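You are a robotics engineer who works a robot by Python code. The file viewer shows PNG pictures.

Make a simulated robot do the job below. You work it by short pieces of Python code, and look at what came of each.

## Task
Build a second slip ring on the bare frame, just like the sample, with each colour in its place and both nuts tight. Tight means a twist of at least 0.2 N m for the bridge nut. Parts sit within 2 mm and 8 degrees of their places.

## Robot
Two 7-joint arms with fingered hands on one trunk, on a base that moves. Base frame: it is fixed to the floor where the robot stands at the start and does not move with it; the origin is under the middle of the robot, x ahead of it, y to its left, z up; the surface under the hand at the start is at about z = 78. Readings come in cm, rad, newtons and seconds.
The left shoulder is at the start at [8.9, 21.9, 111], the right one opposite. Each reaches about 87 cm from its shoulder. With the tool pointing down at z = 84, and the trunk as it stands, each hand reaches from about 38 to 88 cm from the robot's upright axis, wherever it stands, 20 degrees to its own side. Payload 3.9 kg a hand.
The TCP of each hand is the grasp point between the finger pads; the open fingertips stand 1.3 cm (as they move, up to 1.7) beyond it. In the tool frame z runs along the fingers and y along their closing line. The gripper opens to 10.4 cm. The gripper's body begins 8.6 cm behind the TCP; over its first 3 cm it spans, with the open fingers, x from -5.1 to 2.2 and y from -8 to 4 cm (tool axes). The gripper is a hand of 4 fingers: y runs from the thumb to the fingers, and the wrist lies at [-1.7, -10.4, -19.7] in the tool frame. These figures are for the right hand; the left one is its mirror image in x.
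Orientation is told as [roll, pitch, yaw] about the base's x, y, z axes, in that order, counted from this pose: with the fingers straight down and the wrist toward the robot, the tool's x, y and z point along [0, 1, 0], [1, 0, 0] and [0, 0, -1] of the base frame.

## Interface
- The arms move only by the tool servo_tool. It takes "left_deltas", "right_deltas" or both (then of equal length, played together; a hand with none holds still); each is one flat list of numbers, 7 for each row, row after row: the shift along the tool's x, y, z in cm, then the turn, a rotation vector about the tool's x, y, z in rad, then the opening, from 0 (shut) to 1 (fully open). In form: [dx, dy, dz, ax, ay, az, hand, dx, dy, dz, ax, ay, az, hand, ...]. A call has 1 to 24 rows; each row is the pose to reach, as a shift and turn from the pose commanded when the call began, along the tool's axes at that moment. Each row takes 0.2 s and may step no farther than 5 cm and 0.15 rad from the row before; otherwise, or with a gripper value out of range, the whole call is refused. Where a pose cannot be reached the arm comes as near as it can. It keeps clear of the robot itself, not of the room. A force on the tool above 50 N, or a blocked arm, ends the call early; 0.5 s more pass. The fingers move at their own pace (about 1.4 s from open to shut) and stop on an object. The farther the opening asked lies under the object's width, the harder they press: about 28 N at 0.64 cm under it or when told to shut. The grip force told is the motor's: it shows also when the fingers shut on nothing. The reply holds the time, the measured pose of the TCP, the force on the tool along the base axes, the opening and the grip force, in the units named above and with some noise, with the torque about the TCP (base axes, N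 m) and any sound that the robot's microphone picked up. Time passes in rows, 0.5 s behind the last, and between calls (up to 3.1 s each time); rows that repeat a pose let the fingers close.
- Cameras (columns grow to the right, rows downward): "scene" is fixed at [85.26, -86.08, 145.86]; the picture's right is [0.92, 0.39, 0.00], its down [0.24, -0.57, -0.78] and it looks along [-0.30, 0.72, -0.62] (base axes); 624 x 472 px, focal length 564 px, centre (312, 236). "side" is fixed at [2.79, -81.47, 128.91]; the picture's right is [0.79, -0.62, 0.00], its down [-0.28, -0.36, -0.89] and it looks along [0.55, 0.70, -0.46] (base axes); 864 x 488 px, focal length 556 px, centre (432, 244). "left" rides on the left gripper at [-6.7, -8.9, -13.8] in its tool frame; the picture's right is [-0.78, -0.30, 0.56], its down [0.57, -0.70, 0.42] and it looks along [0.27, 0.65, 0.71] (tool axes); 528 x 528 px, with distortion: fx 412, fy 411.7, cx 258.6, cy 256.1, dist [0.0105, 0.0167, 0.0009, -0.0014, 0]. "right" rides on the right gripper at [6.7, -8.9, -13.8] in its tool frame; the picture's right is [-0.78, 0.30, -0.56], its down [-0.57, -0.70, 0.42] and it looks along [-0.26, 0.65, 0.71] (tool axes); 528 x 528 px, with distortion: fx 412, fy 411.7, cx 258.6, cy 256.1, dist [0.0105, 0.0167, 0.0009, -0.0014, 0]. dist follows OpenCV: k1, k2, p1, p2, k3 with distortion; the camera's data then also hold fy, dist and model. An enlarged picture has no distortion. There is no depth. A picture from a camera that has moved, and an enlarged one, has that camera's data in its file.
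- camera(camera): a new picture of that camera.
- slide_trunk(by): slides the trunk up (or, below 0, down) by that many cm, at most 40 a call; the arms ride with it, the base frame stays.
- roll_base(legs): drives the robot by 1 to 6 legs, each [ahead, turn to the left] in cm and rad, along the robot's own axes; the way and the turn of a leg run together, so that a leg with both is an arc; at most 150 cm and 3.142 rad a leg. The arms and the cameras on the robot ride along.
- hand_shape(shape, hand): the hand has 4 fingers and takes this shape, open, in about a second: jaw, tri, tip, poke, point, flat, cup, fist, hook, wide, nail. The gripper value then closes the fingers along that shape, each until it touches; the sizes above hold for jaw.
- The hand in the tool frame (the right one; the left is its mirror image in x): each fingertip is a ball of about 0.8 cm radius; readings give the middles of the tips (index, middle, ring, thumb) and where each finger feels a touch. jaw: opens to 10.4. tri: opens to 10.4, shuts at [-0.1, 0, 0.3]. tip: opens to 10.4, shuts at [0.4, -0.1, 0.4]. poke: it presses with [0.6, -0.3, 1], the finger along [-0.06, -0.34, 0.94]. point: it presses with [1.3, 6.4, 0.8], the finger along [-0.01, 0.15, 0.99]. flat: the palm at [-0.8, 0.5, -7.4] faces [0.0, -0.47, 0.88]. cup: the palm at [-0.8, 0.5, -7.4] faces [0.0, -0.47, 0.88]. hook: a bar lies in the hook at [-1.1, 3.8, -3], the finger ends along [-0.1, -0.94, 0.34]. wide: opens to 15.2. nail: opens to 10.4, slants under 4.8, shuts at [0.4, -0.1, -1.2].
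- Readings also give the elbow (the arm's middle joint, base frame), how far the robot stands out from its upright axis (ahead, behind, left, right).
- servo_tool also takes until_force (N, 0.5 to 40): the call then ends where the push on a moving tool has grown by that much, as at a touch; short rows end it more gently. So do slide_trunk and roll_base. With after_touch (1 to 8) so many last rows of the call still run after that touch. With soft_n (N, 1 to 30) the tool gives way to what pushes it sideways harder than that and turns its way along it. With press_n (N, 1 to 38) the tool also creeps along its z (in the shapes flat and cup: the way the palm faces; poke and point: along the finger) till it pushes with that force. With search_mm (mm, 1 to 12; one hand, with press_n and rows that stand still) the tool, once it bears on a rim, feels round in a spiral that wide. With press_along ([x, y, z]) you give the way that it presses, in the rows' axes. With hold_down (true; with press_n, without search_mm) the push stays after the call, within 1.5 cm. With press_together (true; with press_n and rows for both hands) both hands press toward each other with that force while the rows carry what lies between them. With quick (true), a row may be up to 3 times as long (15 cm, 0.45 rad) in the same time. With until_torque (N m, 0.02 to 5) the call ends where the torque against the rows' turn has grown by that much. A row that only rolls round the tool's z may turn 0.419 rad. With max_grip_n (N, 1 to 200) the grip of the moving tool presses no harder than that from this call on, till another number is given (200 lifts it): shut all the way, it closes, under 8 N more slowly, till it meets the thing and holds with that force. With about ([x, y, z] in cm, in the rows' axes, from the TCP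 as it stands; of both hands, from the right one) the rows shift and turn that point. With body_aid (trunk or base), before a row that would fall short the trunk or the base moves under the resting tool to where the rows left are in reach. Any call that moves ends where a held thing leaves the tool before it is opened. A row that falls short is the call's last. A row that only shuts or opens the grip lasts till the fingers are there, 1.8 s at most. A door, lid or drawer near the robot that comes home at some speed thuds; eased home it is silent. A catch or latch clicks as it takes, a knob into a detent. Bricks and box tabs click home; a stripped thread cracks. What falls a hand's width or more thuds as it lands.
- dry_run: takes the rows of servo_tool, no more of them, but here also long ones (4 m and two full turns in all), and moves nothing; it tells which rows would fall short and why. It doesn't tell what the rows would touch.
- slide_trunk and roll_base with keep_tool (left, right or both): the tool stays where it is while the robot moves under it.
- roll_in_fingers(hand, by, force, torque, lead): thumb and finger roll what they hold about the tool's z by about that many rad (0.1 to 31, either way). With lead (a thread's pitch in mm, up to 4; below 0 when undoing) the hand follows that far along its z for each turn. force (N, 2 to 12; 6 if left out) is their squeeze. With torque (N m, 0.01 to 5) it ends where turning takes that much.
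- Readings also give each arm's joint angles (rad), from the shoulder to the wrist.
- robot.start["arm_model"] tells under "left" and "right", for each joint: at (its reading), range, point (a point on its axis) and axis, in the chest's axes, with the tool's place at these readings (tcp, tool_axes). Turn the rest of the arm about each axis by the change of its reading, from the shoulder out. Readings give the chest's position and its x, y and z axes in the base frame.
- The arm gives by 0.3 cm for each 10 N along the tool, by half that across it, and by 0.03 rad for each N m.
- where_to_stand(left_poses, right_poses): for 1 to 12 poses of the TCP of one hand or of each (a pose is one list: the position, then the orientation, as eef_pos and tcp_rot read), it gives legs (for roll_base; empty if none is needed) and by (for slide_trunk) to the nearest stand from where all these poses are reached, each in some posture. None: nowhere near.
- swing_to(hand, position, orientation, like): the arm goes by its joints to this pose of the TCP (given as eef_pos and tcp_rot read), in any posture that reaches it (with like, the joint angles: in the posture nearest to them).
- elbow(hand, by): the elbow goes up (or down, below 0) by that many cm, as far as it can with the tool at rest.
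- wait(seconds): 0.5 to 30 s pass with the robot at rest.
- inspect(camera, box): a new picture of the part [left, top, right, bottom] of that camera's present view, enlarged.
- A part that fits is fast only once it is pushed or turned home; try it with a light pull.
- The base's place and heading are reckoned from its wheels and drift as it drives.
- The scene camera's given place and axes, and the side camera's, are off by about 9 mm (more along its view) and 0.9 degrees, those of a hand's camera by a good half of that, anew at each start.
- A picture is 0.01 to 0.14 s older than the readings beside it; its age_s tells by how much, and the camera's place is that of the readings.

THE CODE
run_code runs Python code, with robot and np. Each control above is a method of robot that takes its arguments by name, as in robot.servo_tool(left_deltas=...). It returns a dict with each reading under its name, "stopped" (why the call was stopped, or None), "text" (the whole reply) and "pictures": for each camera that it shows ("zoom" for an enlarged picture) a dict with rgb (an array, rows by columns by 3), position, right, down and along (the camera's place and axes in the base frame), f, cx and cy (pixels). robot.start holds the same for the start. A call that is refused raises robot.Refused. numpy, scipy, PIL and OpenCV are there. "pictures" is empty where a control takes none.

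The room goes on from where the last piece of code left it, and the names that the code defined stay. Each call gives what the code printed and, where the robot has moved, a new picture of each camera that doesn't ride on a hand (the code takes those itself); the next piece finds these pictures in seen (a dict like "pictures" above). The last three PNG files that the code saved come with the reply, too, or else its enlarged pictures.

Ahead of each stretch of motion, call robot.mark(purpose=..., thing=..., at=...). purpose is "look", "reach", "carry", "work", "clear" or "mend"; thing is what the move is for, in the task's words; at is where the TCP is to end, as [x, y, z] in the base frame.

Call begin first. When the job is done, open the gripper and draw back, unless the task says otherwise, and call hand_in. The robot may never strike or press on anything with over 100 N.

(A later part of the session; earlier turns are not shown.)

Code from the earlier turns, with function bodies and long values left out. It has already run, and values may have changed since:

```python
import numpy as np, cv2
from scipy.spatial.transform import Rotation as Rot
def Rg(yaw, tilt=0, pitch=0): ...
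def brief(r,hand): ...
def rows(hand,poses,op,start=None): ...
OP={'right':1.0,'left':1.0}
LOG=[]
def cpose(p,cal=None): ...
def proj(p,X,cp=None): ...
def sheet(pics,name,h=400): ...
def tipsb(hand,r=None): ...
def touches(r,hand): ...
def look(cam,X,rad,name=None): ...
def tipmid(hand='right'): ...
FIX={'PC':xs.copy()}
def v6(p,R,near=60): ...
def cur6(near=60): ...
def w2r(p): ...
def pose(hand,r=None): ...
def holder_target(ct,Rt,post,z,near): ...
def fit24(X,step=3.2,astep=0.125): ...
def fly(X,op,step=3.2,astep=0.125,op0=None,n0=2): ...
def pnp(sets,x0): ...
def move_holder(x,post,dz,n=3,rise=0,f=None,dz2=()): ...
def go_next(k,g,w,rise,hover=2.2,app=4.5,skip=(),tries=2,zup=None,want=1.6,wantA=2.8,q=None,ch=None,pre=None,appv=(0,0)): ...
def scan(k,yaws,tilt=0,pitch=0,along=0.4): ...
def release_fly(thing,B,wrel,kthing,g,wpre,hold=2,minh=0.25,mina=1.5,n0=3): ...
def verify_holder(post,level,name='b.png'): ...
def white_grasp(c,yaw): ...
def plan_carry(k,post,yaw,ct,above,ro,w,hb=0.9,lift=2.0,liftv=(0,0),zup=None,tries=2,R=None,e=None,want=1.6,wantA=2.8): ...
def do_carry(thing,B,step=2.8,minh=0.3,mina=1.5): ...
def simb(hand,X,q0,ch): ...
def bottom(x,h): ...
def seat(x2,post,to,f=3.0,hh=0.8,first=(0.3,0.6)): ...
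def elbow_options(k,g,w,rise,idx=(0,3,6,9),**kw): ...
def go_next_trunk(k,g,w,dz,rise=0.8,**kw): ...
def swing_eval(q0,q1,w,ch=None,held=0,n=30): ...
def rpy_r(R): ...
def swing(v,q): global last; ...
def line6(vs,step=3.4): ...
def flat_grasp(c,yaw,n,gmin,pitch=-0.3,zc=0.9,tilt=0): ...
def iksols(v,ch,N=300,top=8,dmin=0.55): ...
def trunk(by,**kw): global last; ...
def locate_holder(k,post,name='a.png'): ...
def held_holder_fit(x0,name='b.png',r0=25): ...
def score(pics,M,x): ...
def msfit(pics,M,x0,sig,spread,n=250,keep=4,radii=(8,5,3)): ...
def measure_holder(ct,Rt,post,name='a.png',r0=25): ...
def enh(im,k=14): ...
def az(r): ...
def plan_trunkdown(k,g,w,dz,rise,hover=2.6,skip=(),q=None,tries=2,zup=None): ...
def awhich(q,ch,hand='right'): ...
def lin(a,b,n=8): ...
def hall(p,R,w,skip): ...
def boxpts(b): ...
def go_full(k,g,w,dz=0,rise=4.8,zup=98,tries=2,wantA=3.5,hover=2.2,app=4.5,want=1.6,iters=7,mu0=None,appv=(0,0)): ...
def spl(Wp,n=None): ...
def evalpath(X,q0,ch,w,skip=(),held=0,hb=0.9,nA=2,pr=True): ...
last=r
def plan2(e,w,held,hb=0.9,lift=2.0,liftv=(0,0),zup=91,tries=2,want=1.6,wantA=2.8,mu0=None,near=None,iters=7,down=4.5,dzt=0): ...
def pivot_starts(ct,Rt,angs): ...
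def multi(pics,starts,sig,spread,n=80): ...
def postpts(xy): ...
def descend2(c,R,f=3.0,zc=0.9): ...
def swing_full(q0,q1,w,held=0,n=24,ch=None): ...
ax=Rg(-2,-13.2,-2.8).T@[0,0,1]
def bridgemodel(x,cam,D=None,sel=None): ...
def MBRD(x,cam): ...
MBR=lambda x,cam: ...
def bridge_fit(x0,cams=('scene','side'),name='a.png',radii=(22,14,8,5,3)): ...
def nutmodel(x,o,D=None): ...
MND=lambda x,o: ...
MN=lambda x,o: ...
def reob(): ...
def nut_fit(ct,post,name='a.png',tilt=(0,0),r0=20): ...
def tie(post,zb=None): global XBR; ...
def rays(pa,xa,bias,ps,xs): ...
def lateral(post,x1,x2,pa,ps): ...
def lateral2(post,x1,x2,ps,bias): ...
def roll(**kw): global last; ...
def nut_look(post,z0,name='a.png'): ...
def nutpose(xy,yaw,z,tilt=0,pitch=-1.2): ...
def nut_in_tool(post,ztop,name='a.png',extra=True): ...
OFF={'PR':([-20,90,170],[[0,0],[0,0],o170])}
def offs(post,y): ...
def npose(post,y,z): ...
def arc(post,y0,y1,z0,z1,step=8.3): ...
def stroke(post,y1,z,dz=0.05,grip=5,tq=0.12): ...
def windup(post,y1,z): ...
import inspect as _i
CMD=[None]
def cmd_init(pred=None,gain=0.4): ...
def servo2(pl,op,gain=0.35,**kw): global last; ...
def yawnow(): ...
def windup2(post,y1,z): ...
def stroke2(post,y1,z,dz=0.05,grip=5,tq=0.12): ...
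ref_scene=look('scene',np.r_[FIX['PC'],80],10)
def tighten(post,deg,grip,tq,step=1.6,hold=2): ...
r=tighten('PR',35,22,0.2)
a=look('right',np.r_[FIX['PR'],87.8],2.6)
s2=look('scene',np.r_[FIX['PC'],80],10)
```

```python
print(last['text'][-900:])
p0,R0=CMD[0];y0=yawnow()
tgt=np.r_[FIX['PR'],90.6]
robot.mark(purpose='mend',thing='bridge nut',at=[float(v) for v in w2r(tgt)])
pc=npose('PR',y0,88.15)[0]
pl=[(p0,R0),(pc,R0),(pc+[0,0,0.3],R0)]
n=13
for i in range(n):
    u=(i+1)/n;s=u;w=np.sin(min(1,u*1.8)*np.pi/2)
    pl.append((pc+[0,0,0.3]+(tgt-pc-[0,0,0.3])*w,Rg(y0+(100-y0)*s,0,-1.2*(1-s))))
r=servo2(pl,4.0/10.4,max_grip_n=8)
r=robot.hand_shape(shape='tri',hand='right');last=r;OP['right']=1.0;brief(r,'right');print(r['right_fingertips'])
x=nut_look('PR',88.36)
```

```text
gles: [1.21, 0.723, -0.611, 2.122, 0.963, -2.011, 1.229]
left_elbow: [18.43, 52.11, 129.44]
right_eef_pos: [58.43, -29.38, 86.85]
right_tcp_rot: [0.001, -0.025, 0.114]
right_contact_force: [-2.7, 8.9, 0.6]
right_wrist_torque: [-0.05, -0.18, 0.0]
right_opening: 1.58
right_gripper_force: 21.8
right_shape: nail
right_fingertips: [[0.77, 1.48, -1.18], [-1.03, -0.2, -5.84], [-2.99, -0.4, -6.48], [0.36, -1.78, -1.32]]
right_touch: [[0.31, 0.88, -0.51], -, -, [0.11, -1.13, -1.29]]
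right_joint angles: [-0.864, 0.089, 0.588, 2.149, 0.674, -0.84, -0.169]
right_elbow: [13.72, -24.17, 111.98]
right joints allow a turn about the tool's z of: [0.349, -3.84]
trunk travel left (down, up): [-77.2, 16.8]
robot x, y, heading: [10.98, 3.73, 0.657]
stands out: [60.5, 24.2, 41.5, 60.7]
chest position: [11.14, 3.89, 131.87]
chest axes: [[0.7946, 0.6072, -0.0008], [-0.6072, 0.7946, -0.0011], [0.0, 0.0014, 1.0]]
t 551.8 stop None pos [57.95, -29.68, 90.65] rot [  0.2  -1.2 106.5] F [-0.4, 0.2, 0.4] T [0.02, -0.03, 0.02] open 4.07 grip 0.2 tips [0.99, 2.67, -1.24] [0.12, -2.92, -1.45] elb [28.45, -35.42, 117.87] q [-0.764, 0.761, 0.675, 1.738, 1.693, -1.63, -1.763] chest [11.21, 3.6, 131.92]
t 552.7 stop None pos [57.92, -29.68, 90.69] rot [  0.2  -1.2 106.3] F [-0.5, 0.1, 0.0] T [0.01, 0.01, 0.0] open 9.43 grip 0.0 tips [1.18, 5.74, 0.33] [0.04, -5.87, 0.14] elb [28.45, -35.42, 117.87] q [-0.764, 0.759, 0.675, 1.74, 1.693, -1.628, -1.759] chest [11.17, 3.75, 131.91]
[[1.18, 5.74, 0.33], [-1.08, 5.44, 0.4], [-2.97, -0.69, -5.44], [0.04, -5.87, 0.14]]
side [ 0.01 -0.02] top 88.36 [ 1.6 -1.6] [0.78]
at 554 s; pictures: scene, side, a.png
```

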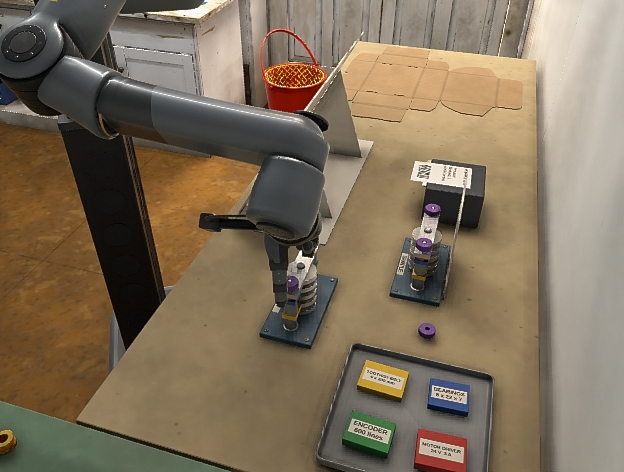

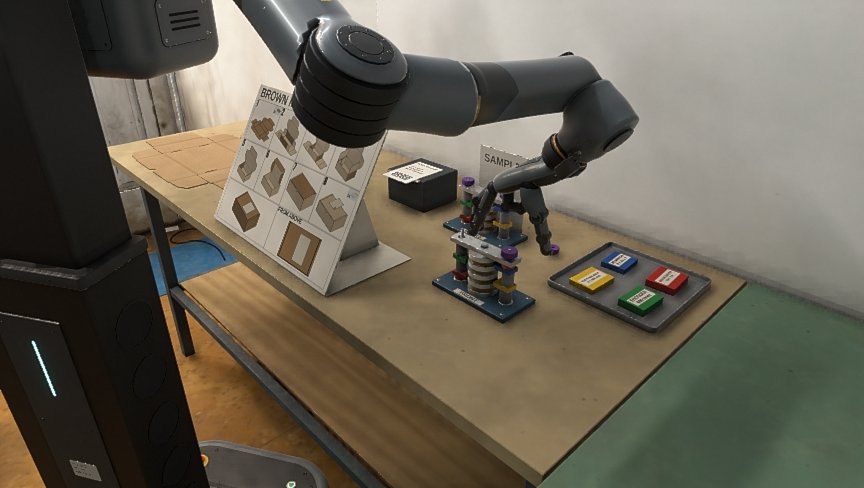

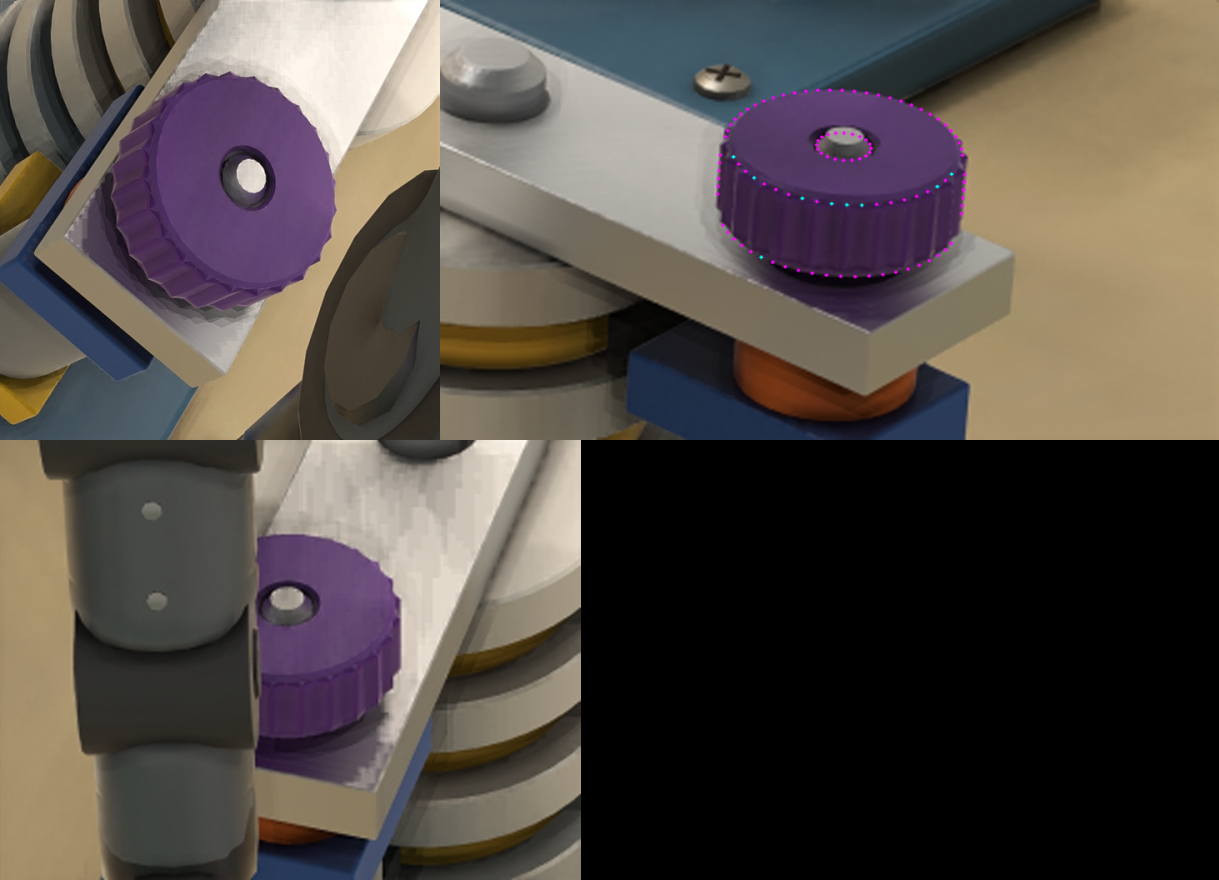

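```python
print(y0,v6(p0,R0,90).round(2),v6(*pl[-1],90).round(2),v6(*CMD[0],90).round(2),cur6(90).round(2))
print(np.array(rows('right',pl,0.4,start=(p0,R0))).reshape(-1,7).round(3))
print(LOG[-1][:1500])
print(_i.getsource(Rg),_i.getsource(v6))
```

```text
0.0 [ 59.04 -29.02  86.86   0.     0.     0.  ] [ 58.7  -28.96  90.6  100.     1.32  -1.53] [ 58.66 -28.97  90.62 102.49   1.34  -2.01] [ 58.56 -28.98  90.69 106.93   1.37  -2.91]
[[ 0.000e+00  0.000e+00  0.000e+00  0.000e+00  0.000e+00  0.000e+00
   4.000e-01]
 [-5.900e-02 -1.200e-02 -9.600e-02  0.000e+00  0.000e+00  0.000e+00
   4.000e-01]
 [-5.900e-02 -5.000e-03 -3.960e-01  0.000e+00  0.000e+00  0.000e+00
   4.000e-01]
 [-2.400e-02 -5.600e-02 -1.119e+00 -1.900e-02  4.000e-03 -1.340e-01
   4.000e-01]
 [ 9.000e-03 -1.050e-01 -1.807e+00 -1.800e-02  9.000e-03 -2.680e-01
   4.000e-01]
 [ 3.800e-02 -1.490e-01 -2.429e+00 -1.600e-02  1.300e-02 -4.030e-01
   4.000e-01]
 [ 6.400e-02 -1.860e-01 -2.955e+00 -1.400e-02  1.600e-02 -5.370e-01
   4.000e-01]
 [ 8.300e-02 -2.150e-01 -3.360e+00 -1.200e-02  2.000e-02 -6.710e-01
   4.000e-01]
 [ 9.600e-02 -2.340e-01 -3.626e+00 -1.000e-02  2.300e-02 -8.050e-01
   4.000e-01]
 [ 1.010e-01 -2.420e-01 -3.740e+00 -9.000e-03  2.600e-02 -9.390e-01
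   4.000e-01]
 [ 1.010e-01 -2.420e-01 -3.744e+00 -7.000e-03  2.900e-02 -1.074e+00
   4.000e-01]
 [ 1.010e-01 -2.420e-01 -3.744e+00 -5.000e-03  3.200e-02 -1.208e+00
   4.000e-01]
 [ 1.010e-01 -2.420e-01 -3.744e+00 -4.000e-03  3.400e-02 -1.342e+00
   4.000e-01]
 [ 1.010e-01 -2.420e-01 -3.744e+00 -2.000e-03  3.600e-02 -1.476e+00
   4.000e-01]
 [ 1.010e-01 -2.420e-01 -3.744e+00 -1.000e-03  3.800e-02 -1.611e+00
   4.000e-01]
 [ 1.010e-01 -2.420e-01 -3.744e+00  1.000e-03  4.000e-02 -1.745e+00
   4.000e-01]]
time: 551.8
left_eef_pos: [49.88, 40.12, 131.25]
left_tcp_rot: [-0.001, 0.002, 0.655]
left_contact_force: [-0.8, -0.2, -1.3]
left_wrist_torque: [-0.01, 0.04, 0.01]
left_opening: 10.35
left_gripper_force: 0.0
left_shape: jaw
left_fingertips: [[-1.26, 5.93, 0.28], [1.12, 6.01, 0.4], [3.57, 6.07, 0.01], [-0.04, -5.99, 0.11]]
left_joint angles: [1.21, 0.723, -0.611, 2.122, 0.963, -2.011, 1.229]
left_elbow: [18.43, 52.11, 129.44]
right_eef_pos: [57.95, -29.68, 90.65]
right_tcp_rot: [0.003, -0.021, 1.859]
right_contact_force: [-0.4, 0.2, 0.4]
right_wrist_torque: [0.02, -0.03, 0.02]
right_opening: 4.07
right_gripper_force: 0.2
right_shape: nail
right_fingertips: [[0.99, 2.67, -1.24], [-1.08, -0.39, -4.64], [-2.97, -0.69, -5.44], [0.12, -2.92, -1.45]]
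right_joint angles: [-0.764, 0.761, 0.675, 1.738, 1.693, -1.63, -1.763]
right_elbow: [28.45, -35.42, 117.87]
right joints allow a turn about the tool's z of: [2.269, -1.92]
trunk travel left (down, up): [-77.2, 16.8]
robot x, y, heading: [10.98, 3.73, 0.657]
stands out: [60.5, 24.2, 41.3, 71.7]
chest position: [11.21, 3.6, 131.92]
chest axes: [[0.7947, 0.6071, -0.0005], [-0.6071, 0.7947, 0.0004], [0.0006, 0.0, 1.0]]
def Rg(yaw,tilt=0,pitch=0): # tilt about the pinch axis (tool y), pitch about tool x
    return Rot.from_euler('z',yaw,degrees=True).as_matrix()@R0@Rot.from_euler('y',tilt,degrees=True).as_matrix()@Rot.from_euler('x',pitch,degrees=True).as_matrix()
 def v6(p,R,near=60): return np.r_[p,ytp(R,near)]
at 554 s; pictures: none, as the robot has not moved
```

```python
R0=np.array([[0,1,0],[1,0,0],[0,0,-1.0]])
print(cur6(90).round(2))
cmd_init()
x1,t=nut_in_tool('PR',88.36,'a.png',extra=False)
```

```text
[ 58.56 -28.98  90.69 106.93   0.23  -1.2 ]
yaw 107 nut [-0.01  0.16] tool [-0.19  0.08  2.33] [0.56]
at 556 s; pictures: a.png
```

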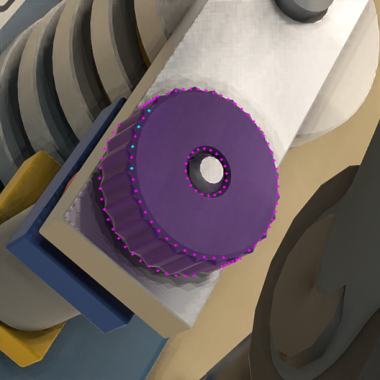

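```python
CT3=np.array([-0.1,0.0,0.6])
def tpose(post,y,z,off=(0,0)):
    R=Rg(y,0,0);return (np.r_[FIX[post]+OFF3[post](y)+off,z]-R@CT3,R)
OFF3={'PR':lambda y: offs('PR',y)}
pe,Re=tpose('PR',107,88.65);print(pe,CMD[0][0])
robot.mark(purpose='reach',thing='bridge nut',at=[float(v) for v in w2r(pe-[0,0,0.7])])
ps_,Rs_=CMD[0]
pl=[(ps_+(pe-ps_)*u,Rg(107,0,-1.2*(1-u))) for u in [0.08,0.25,0.5,0.75,0.92,1]]
r=servo2(pl,4.0/10.4,max_grip_n=12);print(r['right_fingertips'],tipsb('right').round(2))
x1,t=nut_in_tool('PR',88.36,'a.png')
```

```text
[ 58.65755137 -28.97617497  89.25      ] [ 58.55904376 -28.97933841  90.69      ]
t 558.0 stop None pos [58.1, -29.74, 89.12] rot [1.000e-01 3.000e-01 1.063e+02] F [-0.3, 0.9, 0.2] T [-0.02, 0.01, -0.01] open 3.88 grip 0.1 tips [0.87, 2.69, 0.47] [-0.01, -2.91, 0.27] elb [28.47, -35.41, 117.48] q [-0.752, 0.754, 0.641, 1.731, 1.651, -1.595, -1.77] chest [11.19, 3.75, 131.91]
[[0.87, 2.69, 0.47], [-1.06, 2.56, 0.45], [-3.03, -0.68, -5.51], [-0.01, -2.91, 0.27]] [[ 57.13 -26.72  88.64]
 [ 59.01 -26.28  88.66]
 [ 61.84 -28.78  94.63]
 [ 59.59 -31.82  88.86]]
yaw 107 nut [ 0.06 -0.02] tool [-0.04  0.05  0.76] [0.65]
at 558 s; pictures: scene, side, a.png
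```

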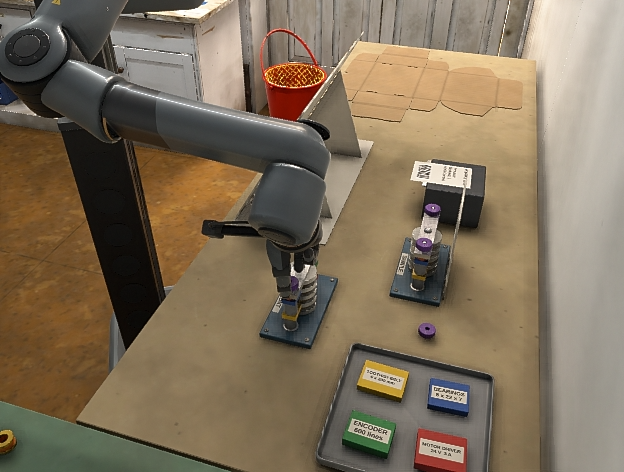

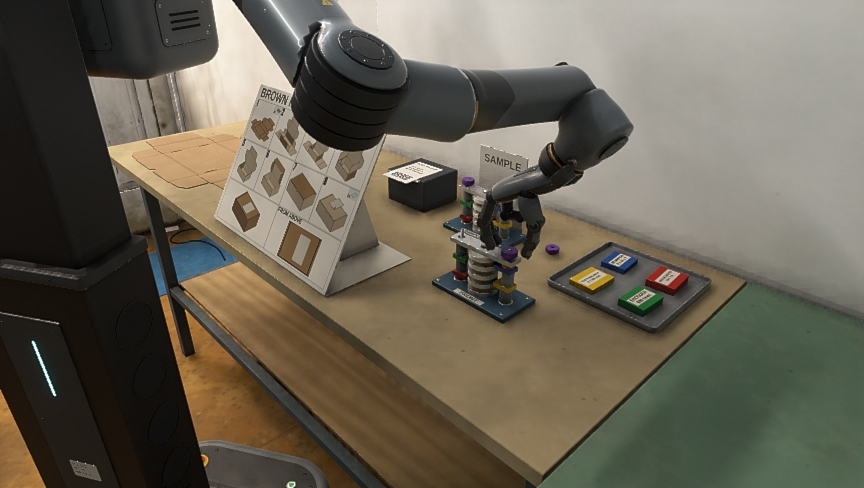

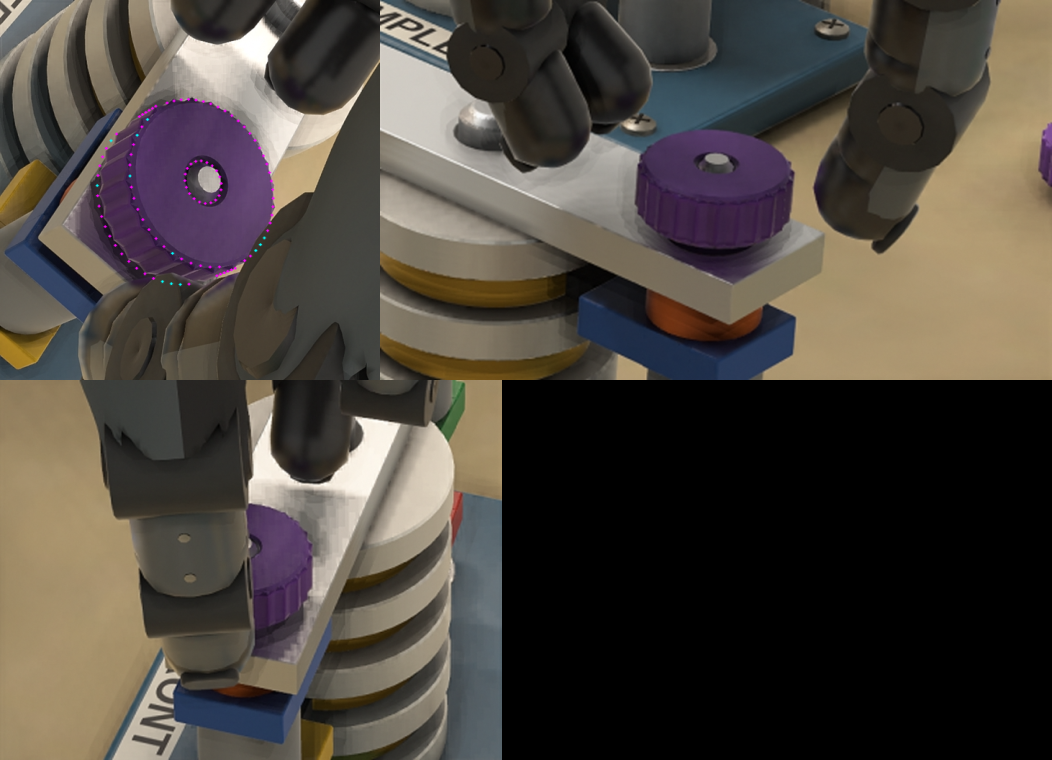

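```python
CT3=np.array([-0.06,-0.05,0.37])
def tpose(post,y,z,off=(0,0)):
    R=Rg(y,0,-3);return (np.r_[FIX[post]+OFF3[post](y)+off,z]-R@CT3,R)
pe,Re=tpose('PR',105,88.12);ps_,Rs_=CMD[0];print(pe,ps_)
pl=[(ps_+(pe-ps_)*u,Rg(107-2*u,0,-3*u)) for u in [0.3,0.7,1]]
r=servo2(pl,4.0/10.4,until_force=3)
if not r['stopped']:
    r=servo2([CMD[0]]*4,0.0,max_grip_n=20);print(touches(r,'right'),r['right_fingertips'],tipsb('right').round(2))
    x1,t=nut_in_tool('PR',88.36,'a.png')
```

```text
[ 58.68131493 -28.93494132  88.49210973] [ 58.68628472 -28.99763818  89.2045    ]
t 558.9 stop None pos [58.0, -29.6, 88.55] rot [  0.2  -3.  104.4] F [0.2, -0.8, -1.0] T [0.01, 0.01, 0.01] open 3.96 grip 0.1 tips [0.91, 2.78, 0.39] [0.02, -2.91, 0.29] elb [28.92, -35.07, 116.94] q [-0.724, 0.742, 0.642, 1.669, 1.688, -1.611, -1.789] chest [11.18, 3.75, 131.91]
t 561.0 stop None pos [57.91, -29.68, 88.44] rot [  0.2  -2.9 104.5] F [-0.1, -1.8, 0.2] T [-0.01, 0.01, 0.03] open 1.6 grip 20.3 tips [0.74, 1.41, 0.4] [-0.08, -1.82, 0.28] elb [28.92, -35.07, 116.94] q [-0.724, 0.744, 0.642, 1.667, 1.688, -1.609, -1.791] chest [11.19, 3.7, 131.91]
['right_touch: [[0.49, 0.99, 0.34], [-0.87, 1.03, 0.24], -, [0.02, -1.22, 0.24]]'] [[0.74, 1.41, 0.4], [-1.08, 1.55, 0.37], [-3.03, -0.62, -6.15], [-0.08, -1.82, 0.28]] [[ 57.46 -27.79  88.11]
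 [ 59.18 -27.19  88.15]
 [ 61.73 -29.09  94.54]
 [ 59.09 -30.7   88.07]]
yaw 105 nut [-0.1   0.07] tool [-0.08  0.07  0.08] [0.7]
at 561 s; pictures: scene, side, a.png
```

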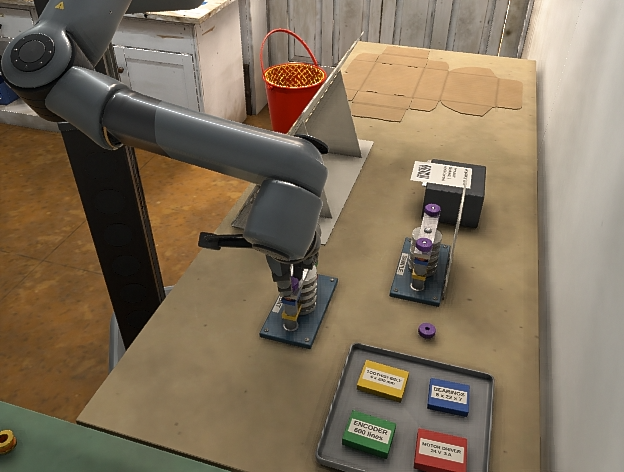

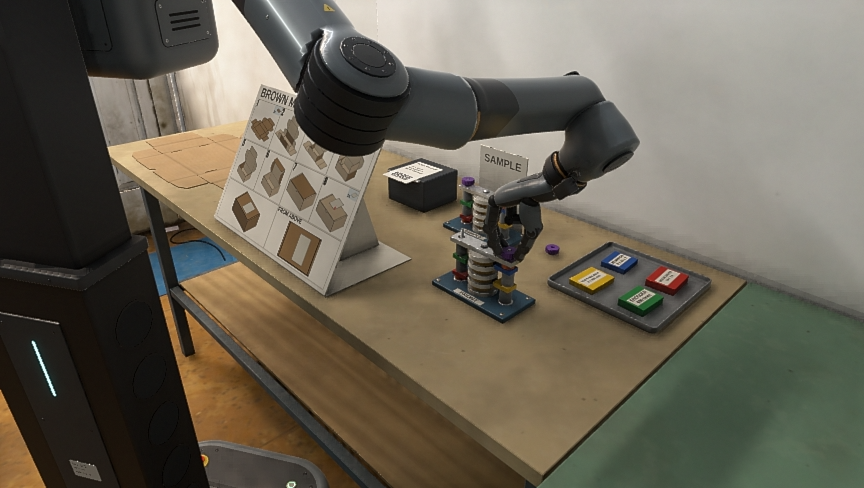

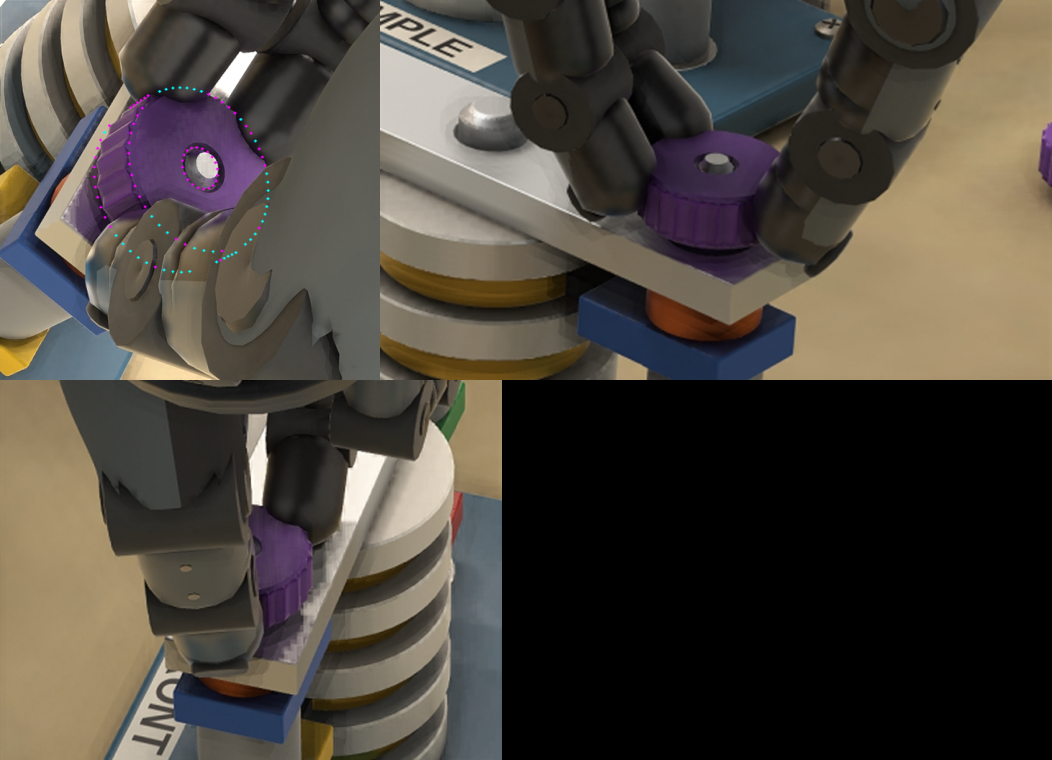

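```python
def tighten(post,deg,grip,tq,step=2.0,hold=0,ct=(-0.18,-0.03,0.3)):
    pa,Ra=CMD[0];c=pa+Ra@np.array(ct);n=int(round(deg/step));pl=[(pa,Ra)]*hold
    for i in range(n):
        Rz=Rot.from_euler('z',-np.radians(deg*(i+1)/n)).as_matrix();pl.append((c+Rz@(pa-c),Rz@Ra))
    r=servo2(pl,0.0,max_grip_n=grip,until_torque=tq);print(len(pl),touches(r,'right'),r['right_fingertips'],[l for l in r['text'].split('\n') if 'sound' in l or 'mean' in l])
    rr=-pose('right')[1]@np.array(ct)/100;print('twist about nut',round(r['right_wrist_torque'][2]+np.cross(rr,r['right_contact_force'])[2],3));return r
robot.mark(purpose='work',thing='bridge nut',at=[float(v) for v in w2r(CMD[0][0])])
r=tighten('PR',48,24,0.28)
x1,t=nut_in_tool('PR',88.36,'a.png')
```

```text
t 568.7 stop None pos [57.92, -28.83, 88.61] rot [ 0.3 -3.5 56.8] F [-7.4, 11.5, 1.1] T [0.03, 0.02, 0.11] open 0.47 grip 24.2 tips [0.74, 0.65, 0.21] [1.04, 0.21, -0.25] elb [19.55, -31.84, 115.15] q [-0.878, 0.429, 0.735, 1.946, 1.525, -1.168, -1.164] chest [11.1, 3.9, 131.86]
24 ['right_touch: [-, [-0.84, 0.69, 0.35], -, -]'] [[0.74, 0.65, 0.21], [-1.06, 1.22, 0.5], [-2.99, -0.34, -6.4], [1.04, 0.21, -0.25]] []
twist about nut 0.101
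yaw 57 nut [ 0.19 -0.09] tool [-0.79 -0.61  0.21] [0.65]
at 569 s; pictures: scene, side, a.png
```

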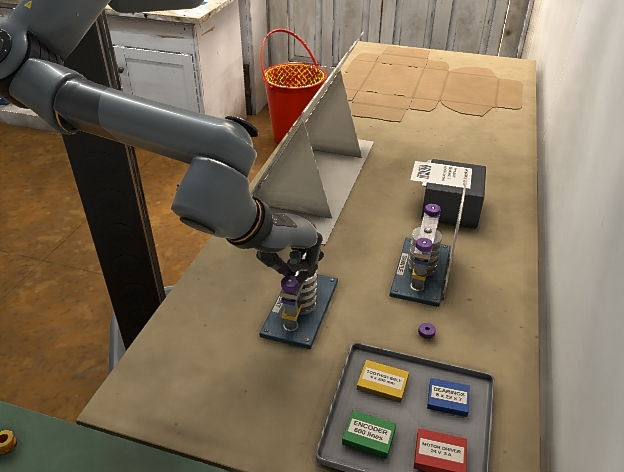

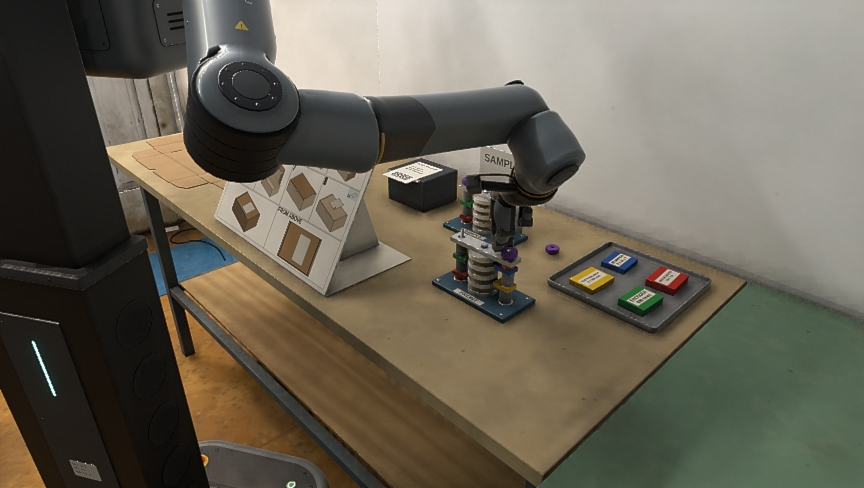

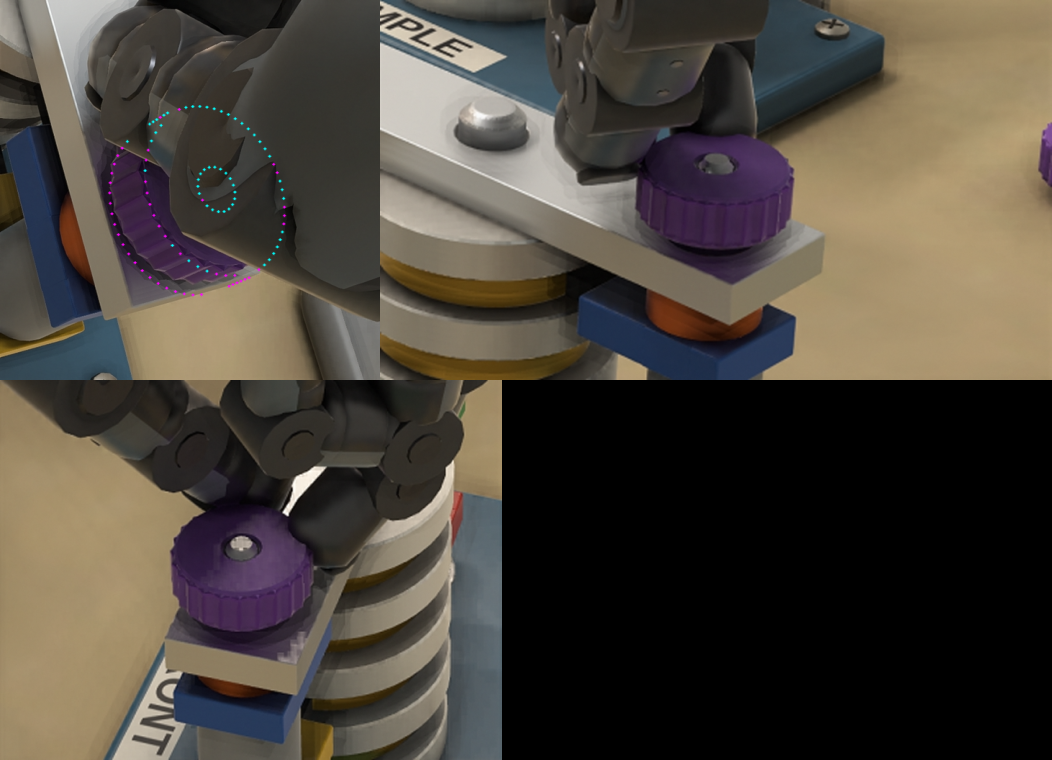

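```python
def ribs(post,cam,ztop=88.36,span=60,show=False):
    c0=np.r_[FIX[post],ztop];p=look(cam,c0-[0,0,0.5],2.0);o=np.array(cpose(p)[0]) if cam!='right' else np.array(p['position'])
    a0=np.degrees(np.arctan2(o[1]-c0[1],o[0]-c0[0]));A=np.radians(np.arange(a0-span,a0+span,0.5))
    import scipy.ndimage as nd
    im=p['rgb'].astype(float);prof=0;pur=0
    for dz in np.linspace(0.25,0.7,8):
        uv=proj(p,np.c_[c0[0]+1.28*np.cos(A),c0[1]+1.28*np.sin(A),np.full(len(A),ztop-dz)])
        v=np.stack([nd.map_coordinates(im[...,k],[uv[:,1],uv[:,0]],order=1) for k in range(3)],1);prof=prof+v.sum(1)/8;pur=pur+((v[:,2]>1.35*v[:,1])&(v[:,0]>1.15*v[:,1]))/8
    ok=pur>0.95;l=np.log(prof+5);m=nd.gaussian_filter1d(l*ok,14)/np.maximum(nd.gaussian_filter1d(ok*1.0,14),1e-3);d=(l-m)*ok
    return A,d,ok,p
import matplotlib;matplotlib.use('Agg');import matplotlib.pyplot as plt
fig,ax=plt.subplots(2,1,figsize=(10,5))
for k,cam in enumerate(['scene','side']):
    A_,d_,ok_,p_=ribs('PR',cam);ax[k].plot(np.degrees(A_),d_)
    print(cam,ok_.mean(),[(N,round(abs((d_*np.exp(-1j*N*A_)).sum())/ok_.sum(),3),round(np.degrees(np.angle((d_*np.exp(-1j*N*A_)).sum()))/N,1)) for N in(18,20,22,24,26,28,30)])
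plt.savefig('a.png');plt.close()
```

```text
Traceback (most recent call last):
  File "code248", line 11, in <module>
    import matplotlib;matplotlib.use('Agg');import matplotlib.pyplot as plt
    ^^^^^^^^^^^^^^^^^
ModuleNotFoundError: No module named 'matplotlib'
at 569 s; pictures: none, as the robot has not moved
```

```python
for k,cam in enumerate(['scene','side']):
  for rep_ in range(2):
    A_,d_,ok_,p_=ribs('PR',cam)
    print(cam,ok_.mean().round(2),[(N,float(round(abs((d_*np.exp(-1j*N*A_)).sum())/ok_.sum(),3)),float(round(-np.degrees(np.angle((d_*np.exp(-1j*N*A_)).sum()))/N,1))) for N in(18,20,22,24,26,28,30)])
```

```text
scene 0.99 [(18, 0.011, -1.0), (20, 0.009, -3.3), (22, 0.017, -4.5), (24, 0.014, -7.1), (26, 0.002, -2.0), (28, 0.015, -6.1), (30, 0.004, 4.1)]
scene 0.99 [(18, 0.011, -1.1), (20, 0.009, -3.3), (22, 0.017, -4.5), (24, 0.014, -7.1), (26, 0.001, -1.5), (28, 0.015, -6.0), (30, 0.004, 4.0)]
side 0.99 [(18, 0.006, 7.2), (20, 0.007, 2.9), (22, 0.016, 7.5), (24, 0.018, -2.9), (26, 0.012, 0.2), (28, 0.01, 0.6), (30, 0.001, 0.0)]
side 0.99 [(18, 0.006, 7.0), (20, 0.007, 2.5), (22, 0.016, 7.6), (24, 0.019, -2.8), (26, 0.012, 0.1), (28, 0.01, 0.6), (30, 0.0, 1.6)]
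at 569 s; pictures: 841_zoom.png, 842_zoom.png, 843_zoom.png
```

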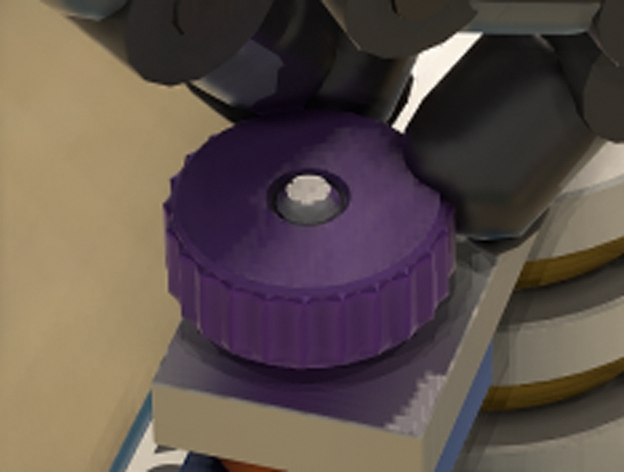

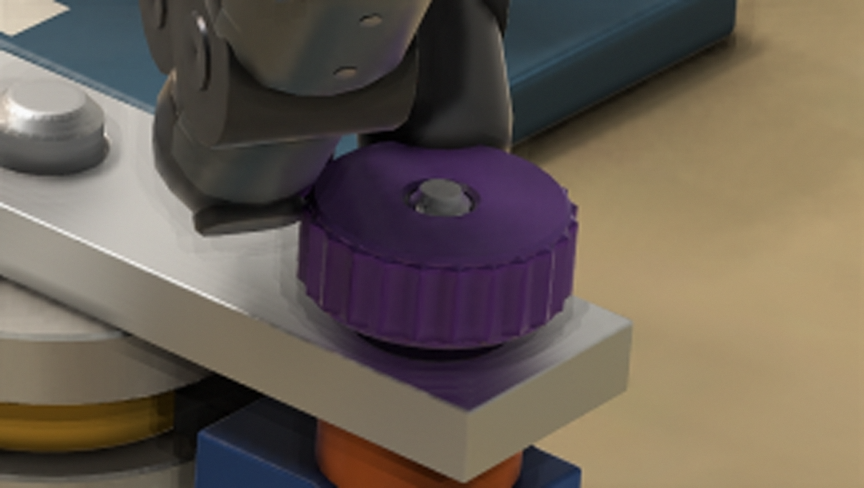

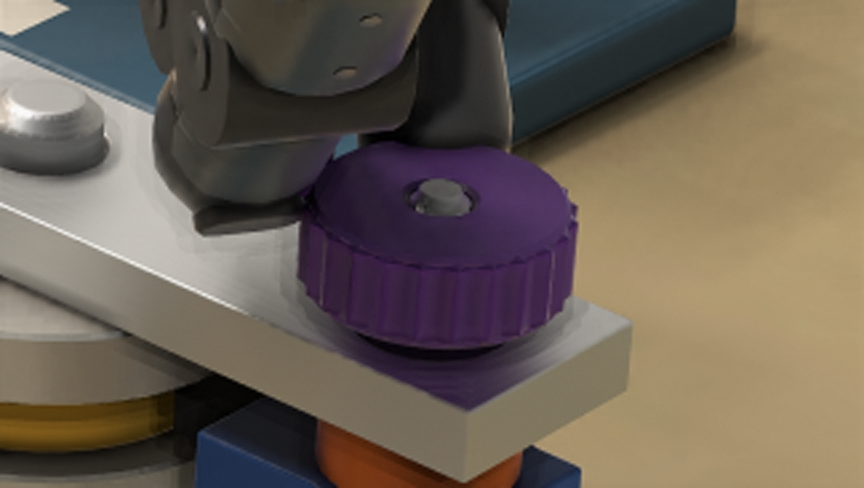

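```python
import glob,os
from PIL import Image
fs=sorted(glob.glob('8[0-4]*_zoom.png'));print(os.getcwd(),[(f,Image.open(f).size) for f in fs][-45:])
```

```text
/workdir/runs/start0 []
at 569 s; pictures: none, as the robot has not moved
```

```python
print(len(os.listdir('.')),sorted(os.listdir('.'))[:40]);print({k:v for k,v in p_.items() if k not in('rgb',)}.keys())
```

```text
10 ['.link', '.mark', '.new', '.shown', 'a.png', 'b.png', 'c.png', 'now.json', 'pics', 'printed.txt']
dict_keys(['position', 'right', 'down', 'along', 'f', 'cx', 'cy', 'age_s', 'cam'])
at 569 s; pictures: none, as the robot has not moved
```

```python
fs=sorted(glob.glob('pics/*_zoom.png'),key=lambda f:int(os.path.basename(f).split('_')[0]))[-30:];print([(os.path.basename(f),Image.open(f).size) for f in fs])
```

```text
[('798_zoom.png', (528, 528)), ('799_zoom.png', (864, 488)), ('800_zoom.png', (624, 472)), ('803_zoom.png', (528, 528)), ('804_zoom.png', (864, 488)), ('805_zoom.png', (624, 472)), ('807_zoom.png', (528, 528)), ('808_zoom.png', (864, 488)), ('809_zoom.png', (624, 472)), ('811_zoom.png', (624, 472)), ('812_zoom.png', (864, 488)), ('814_zoom.png', (528, 528)), ('815_zoom.png', (624, 472)), ('819_zoom.png', (528, 528)), ('820_zoom.png', (864, 488)), ('821_zoom.png', (624, 472)), ('823_zoom.png', (528, 528)), ('825_zoom.png', (528, 528)), ('826_zoom.png', (864, 488)), ('827_zoom.png', (624, 472)), ('831_zoom.png', (528, 528)), ('832_zoom.png', (864, 488)), ('833_zoom.png', (624, 472)), ('836_zoom.png', (528, 528)), ('837_zoom.png', (864, 488)), ('838_zoom.png', (624, 472)), ('840_zoom.png', (624, 472)), ('841_zoom.png', (624, 472)), ('842_zoom.png', (864, 488)), ('843_zoom.png', (864, 488))]
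at 569 s; pictures: none, as the robot has not moved
```

```python
ims=[Image.open('pics/%d_zoom.png'%k).convert('RGB') for k in(826,832,837)]
out=Image.new('RGB',(900,3*300))
for i,im in enumerate(ims):
    c_=np.array(im.crop((315,190,555,270)).resize((900,300),Image.BICUBIC)).astype(float);c_=np.clip((c_-10)*2.6,0,255).astype(np.uint8);out.paste(Image.fromarray(c_),(0,300*i))
out.save('a.png')
```

```text
at 569 s; pictures: a.png
```

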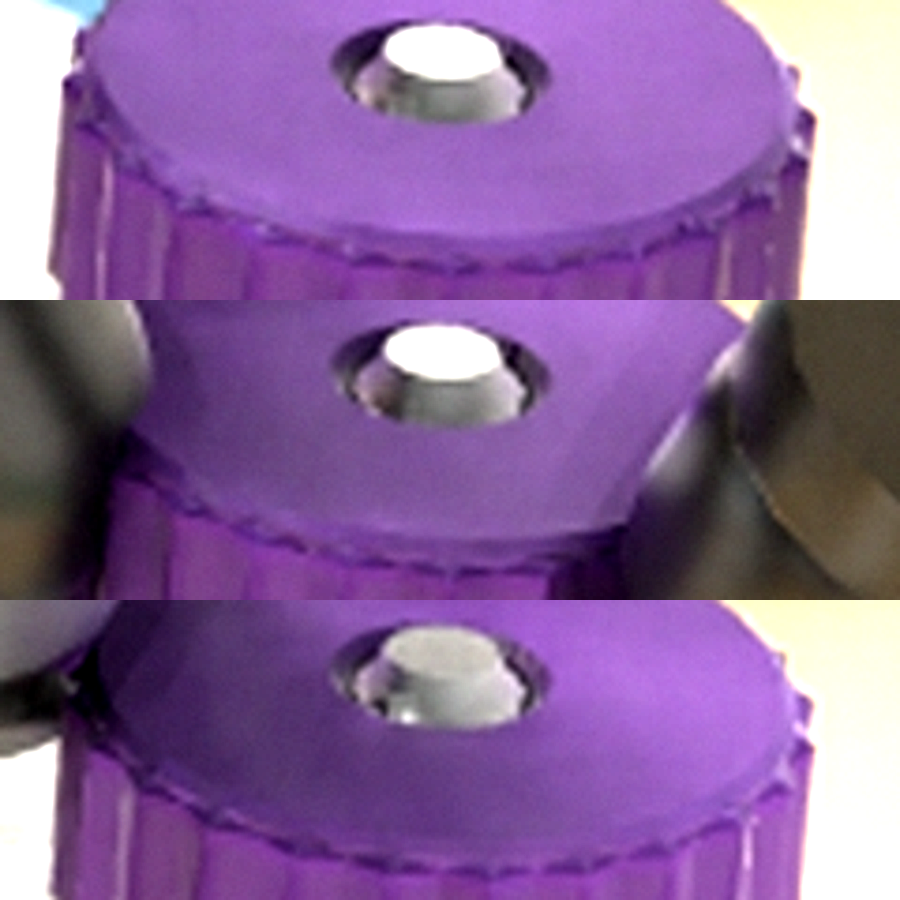

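```python
robot.mark(purpose='mend',thing='bridge nut',at=[float(v) for v in w2r(tpose('PR',60,88.1)[0])])
CT3=np.array([-0.12,-0.03,0.37])
pc_,Rc_=tpose('PR',57,88.12);CMD[0]=(pc_+[0.03,0.08,0],Rc_)
up_=[(0.5,0.6,-0.15),(0.75,0.9,-0.6),(0.75,0.9,-1.2),(0.55,0.6,-1.6),(0.25,0.25,-1.7),(0,0,-1.6),(0,0,-1.4)]
pl=[(pc_+Rc_@np.array([a_,b_,0])+[0,0,-c_],Rg(57+0.5*i,0,-3)) for i,(a_,b_,c_) in enumerate(up_)]
r=servo2(pl,[0.0,0.1,0.3,0.385,0.385,0.385,0.385],gain=0.6);print(touches(r,'right'),r['right_fingertips'])
x1,t=nut_in_tool('PR',88.36,'a.png')
```

```text
t 570.5 stop None pos [58.07, -29.55, 89.89] rot [ 0.  -3.3 59.3] F [0.2, -0.3, 0.1] T [-0.05, 0.04, -0.02] open 3.89 grip 0.1 tips [0.85, 2.66, 0.42] [0.03, -2.87, 0.29] elb [19.83, -32.77, 115.92] q [-0.885, 0.459, 0.764, 1.951, 1.557, -1.21, -1.183] chest [11.22, 3.74, 131.91]
[] [[0.85, 2.66, 0.42], [-1.07, 2.83, 0.41], [-3.07, -0.73, -5.37], [0.03, -2.87, 0.29]]
yaw 60 nut [0.05 0.06] tool [-0.07 -0.12  1.53] [0.73]
at 571 s; pictures: scene, side, a.png
```

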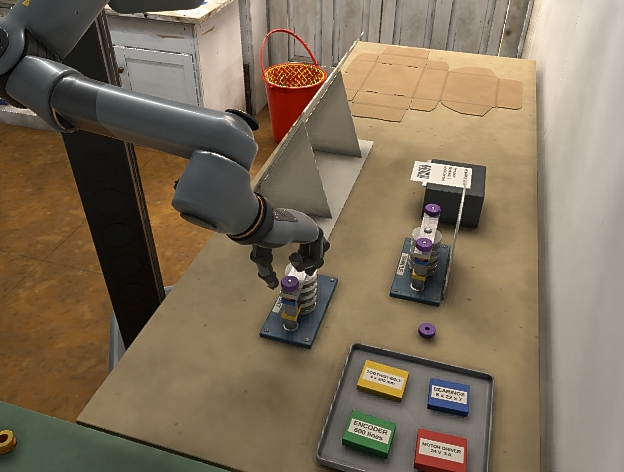

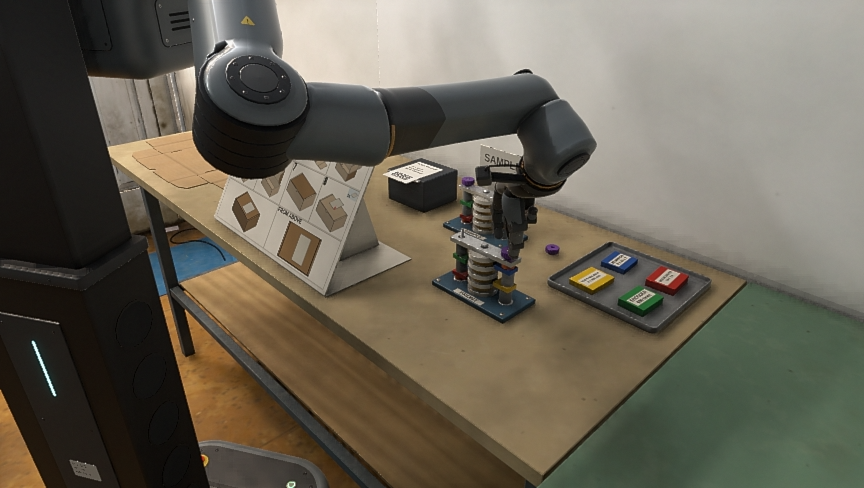

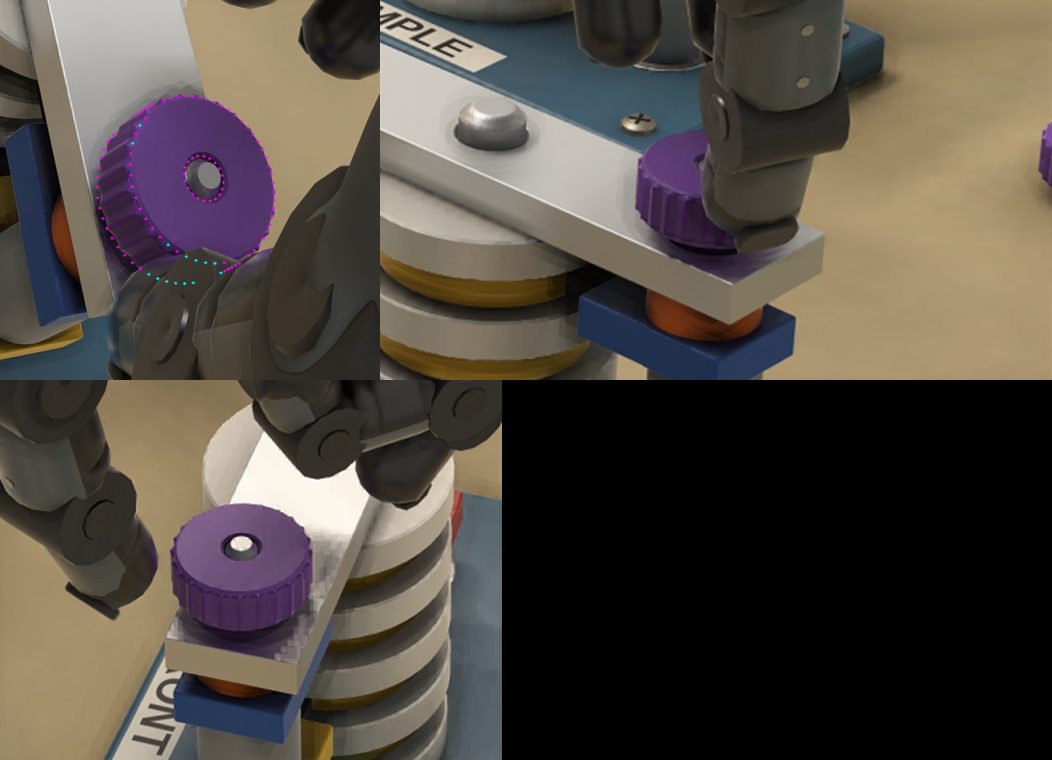

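```python
pa,Ra=CMD[0];pe=pa+Ra@np.array([-0.08,-0.08,0]);pe[2]=88.47;Re=Rg(60,0,-3)
pl=[(pa+(pe-pa)*u,Re) for u in[0.25,0.6,0.9,1]]+[(pe,Re)]*3
r=servo2(pl,[0.385]*3+[0.0]*4,max_grip_n=26);print(touches(r,'right'),r['right_fingertips'],tipsb('right')[:,2].round(2))
def twist(r,ct=(-0.15,-0.03,0.3)):
    rr=-pose('right')[1]@np.array(ct)/100;return round(r['right_wrist_torque'][2]+np.cross(rr,r['right_contact_force'])[2],3)
def step(deg,tq=None,ct=(-0.15,-0.03,0.3),shift=(0,0),rate=2.5,hold=3,grip=26):
    pa,Ra=CMD[0];c=pa+Ra@np.array(ct);n=max(1,int(round(deg/rate)));pl=[]
    for i in range(n):
        u=(i+1)/n;Rz=Rot.from_euler('z',-np.radians(deg*u)).as_matrix();pl.append((c+Rz@(pa-c)+Rz@Ra@np.r_[shift,0]*u,Rz@Ra))
    pl+=[pl[-1]]*hold
    r=servo2(pl,0.0,gain=0.0,max_grip_n=grip,**({'until_torque':tq} if tq else {}));Rh=pose('right')[1]
    print(touches(r,'right'),r['right_fingertips'],[l for l in r['text'].split('\n') if 'sound' in l or 'mean' in l],'Ftool',(Rh.T@r['right_contact_force']).round(1),'twist',twist(r,ct));return r
PH=[]
def snap(post):
    c0=np.r_[FIX[post],87.9];PH.append((look('scene',c0,1.9),look('right',c0,2.0)));sheet([q_ for pr in PH[-3:] for q_ in pr],'a.png',300)
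snap('PR')
robot.mark(purpose='work',thing='bridge nut',at=[float(v) for v in w2r(CMD[0][0])])
r=step(8,tq=0.3);x1,t=nut_in_tool('PR',88.36,'b.png',extra=False);snap('PR')
```

```text
t 572.4 stop None pos [58.17, -29.74, 88.33] rot [ 0.  -3.2 59.4] F [-0.4, -0.2, 0.3] T [0.03, -0.01, 0.04] open 1.83 grip 26.2 tips [0.75, 1.53, 0.4] [-0.03, -1.85, 0.25] elb [20.21, -32.24, 115.37] q [-0.866, 0.457, 0.745, 1.909, 1.546, -1.197, -1.213] chest [11.22, 3.76, 131.91]
['right_touch: [[0.42, 1.17, 0.28], [-0.73, 1.15, 0.37], -, [-0.02, -1.29, 0.32]]'] [[0.75, 1.53, 0.4], [-1.05, 1.5, 0.36], [-3.0, -0.59, -5.51], [-0.03, -1.85, 0.25]] [88.02 88.05 93.8  87.98]
t 573.7 stop None pos [58.15, -29.77, 88.33] rot [-0.2 -2.9 51.6] F [0.5, -2.5, -0.1] T [0.0, 0.0, 0.09] open 1.53 grip 26.2 tips [0.75, 1.53, 0.4] [-0.26, -1.72, 0.15] elb [18.83, -31.61, 115.22] q [-0.887, 0.403, 0.738, 1.967, 1.471, -1.117, -1.089] chest [11.08, 3.65, 131.8]
['right_touch: [[0.6, 1.25, 0.37], [-0.84, 1.05, 0.26], -, [-0.17, -1.11, 0.15]]'] [[0.75, 1.53, 0.4], [-1.06, 1.38, 0.38], [-2.96, -0.54, -6.43], [-0.26, -1.72, 0.15]] ['left_mean force: [0.08, -0.13, -0.08]', 'right_mean force: [0.69, -1.78, 0.32]'] Ftool [-1.9 -1.7  0. ] twist 0.092
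yaw 52 nut [0.03 0.05] tool [ 0.14  0.08 -0.03] [0.55]
at 574 s; pictures: scene, side, b.png, a.png
```

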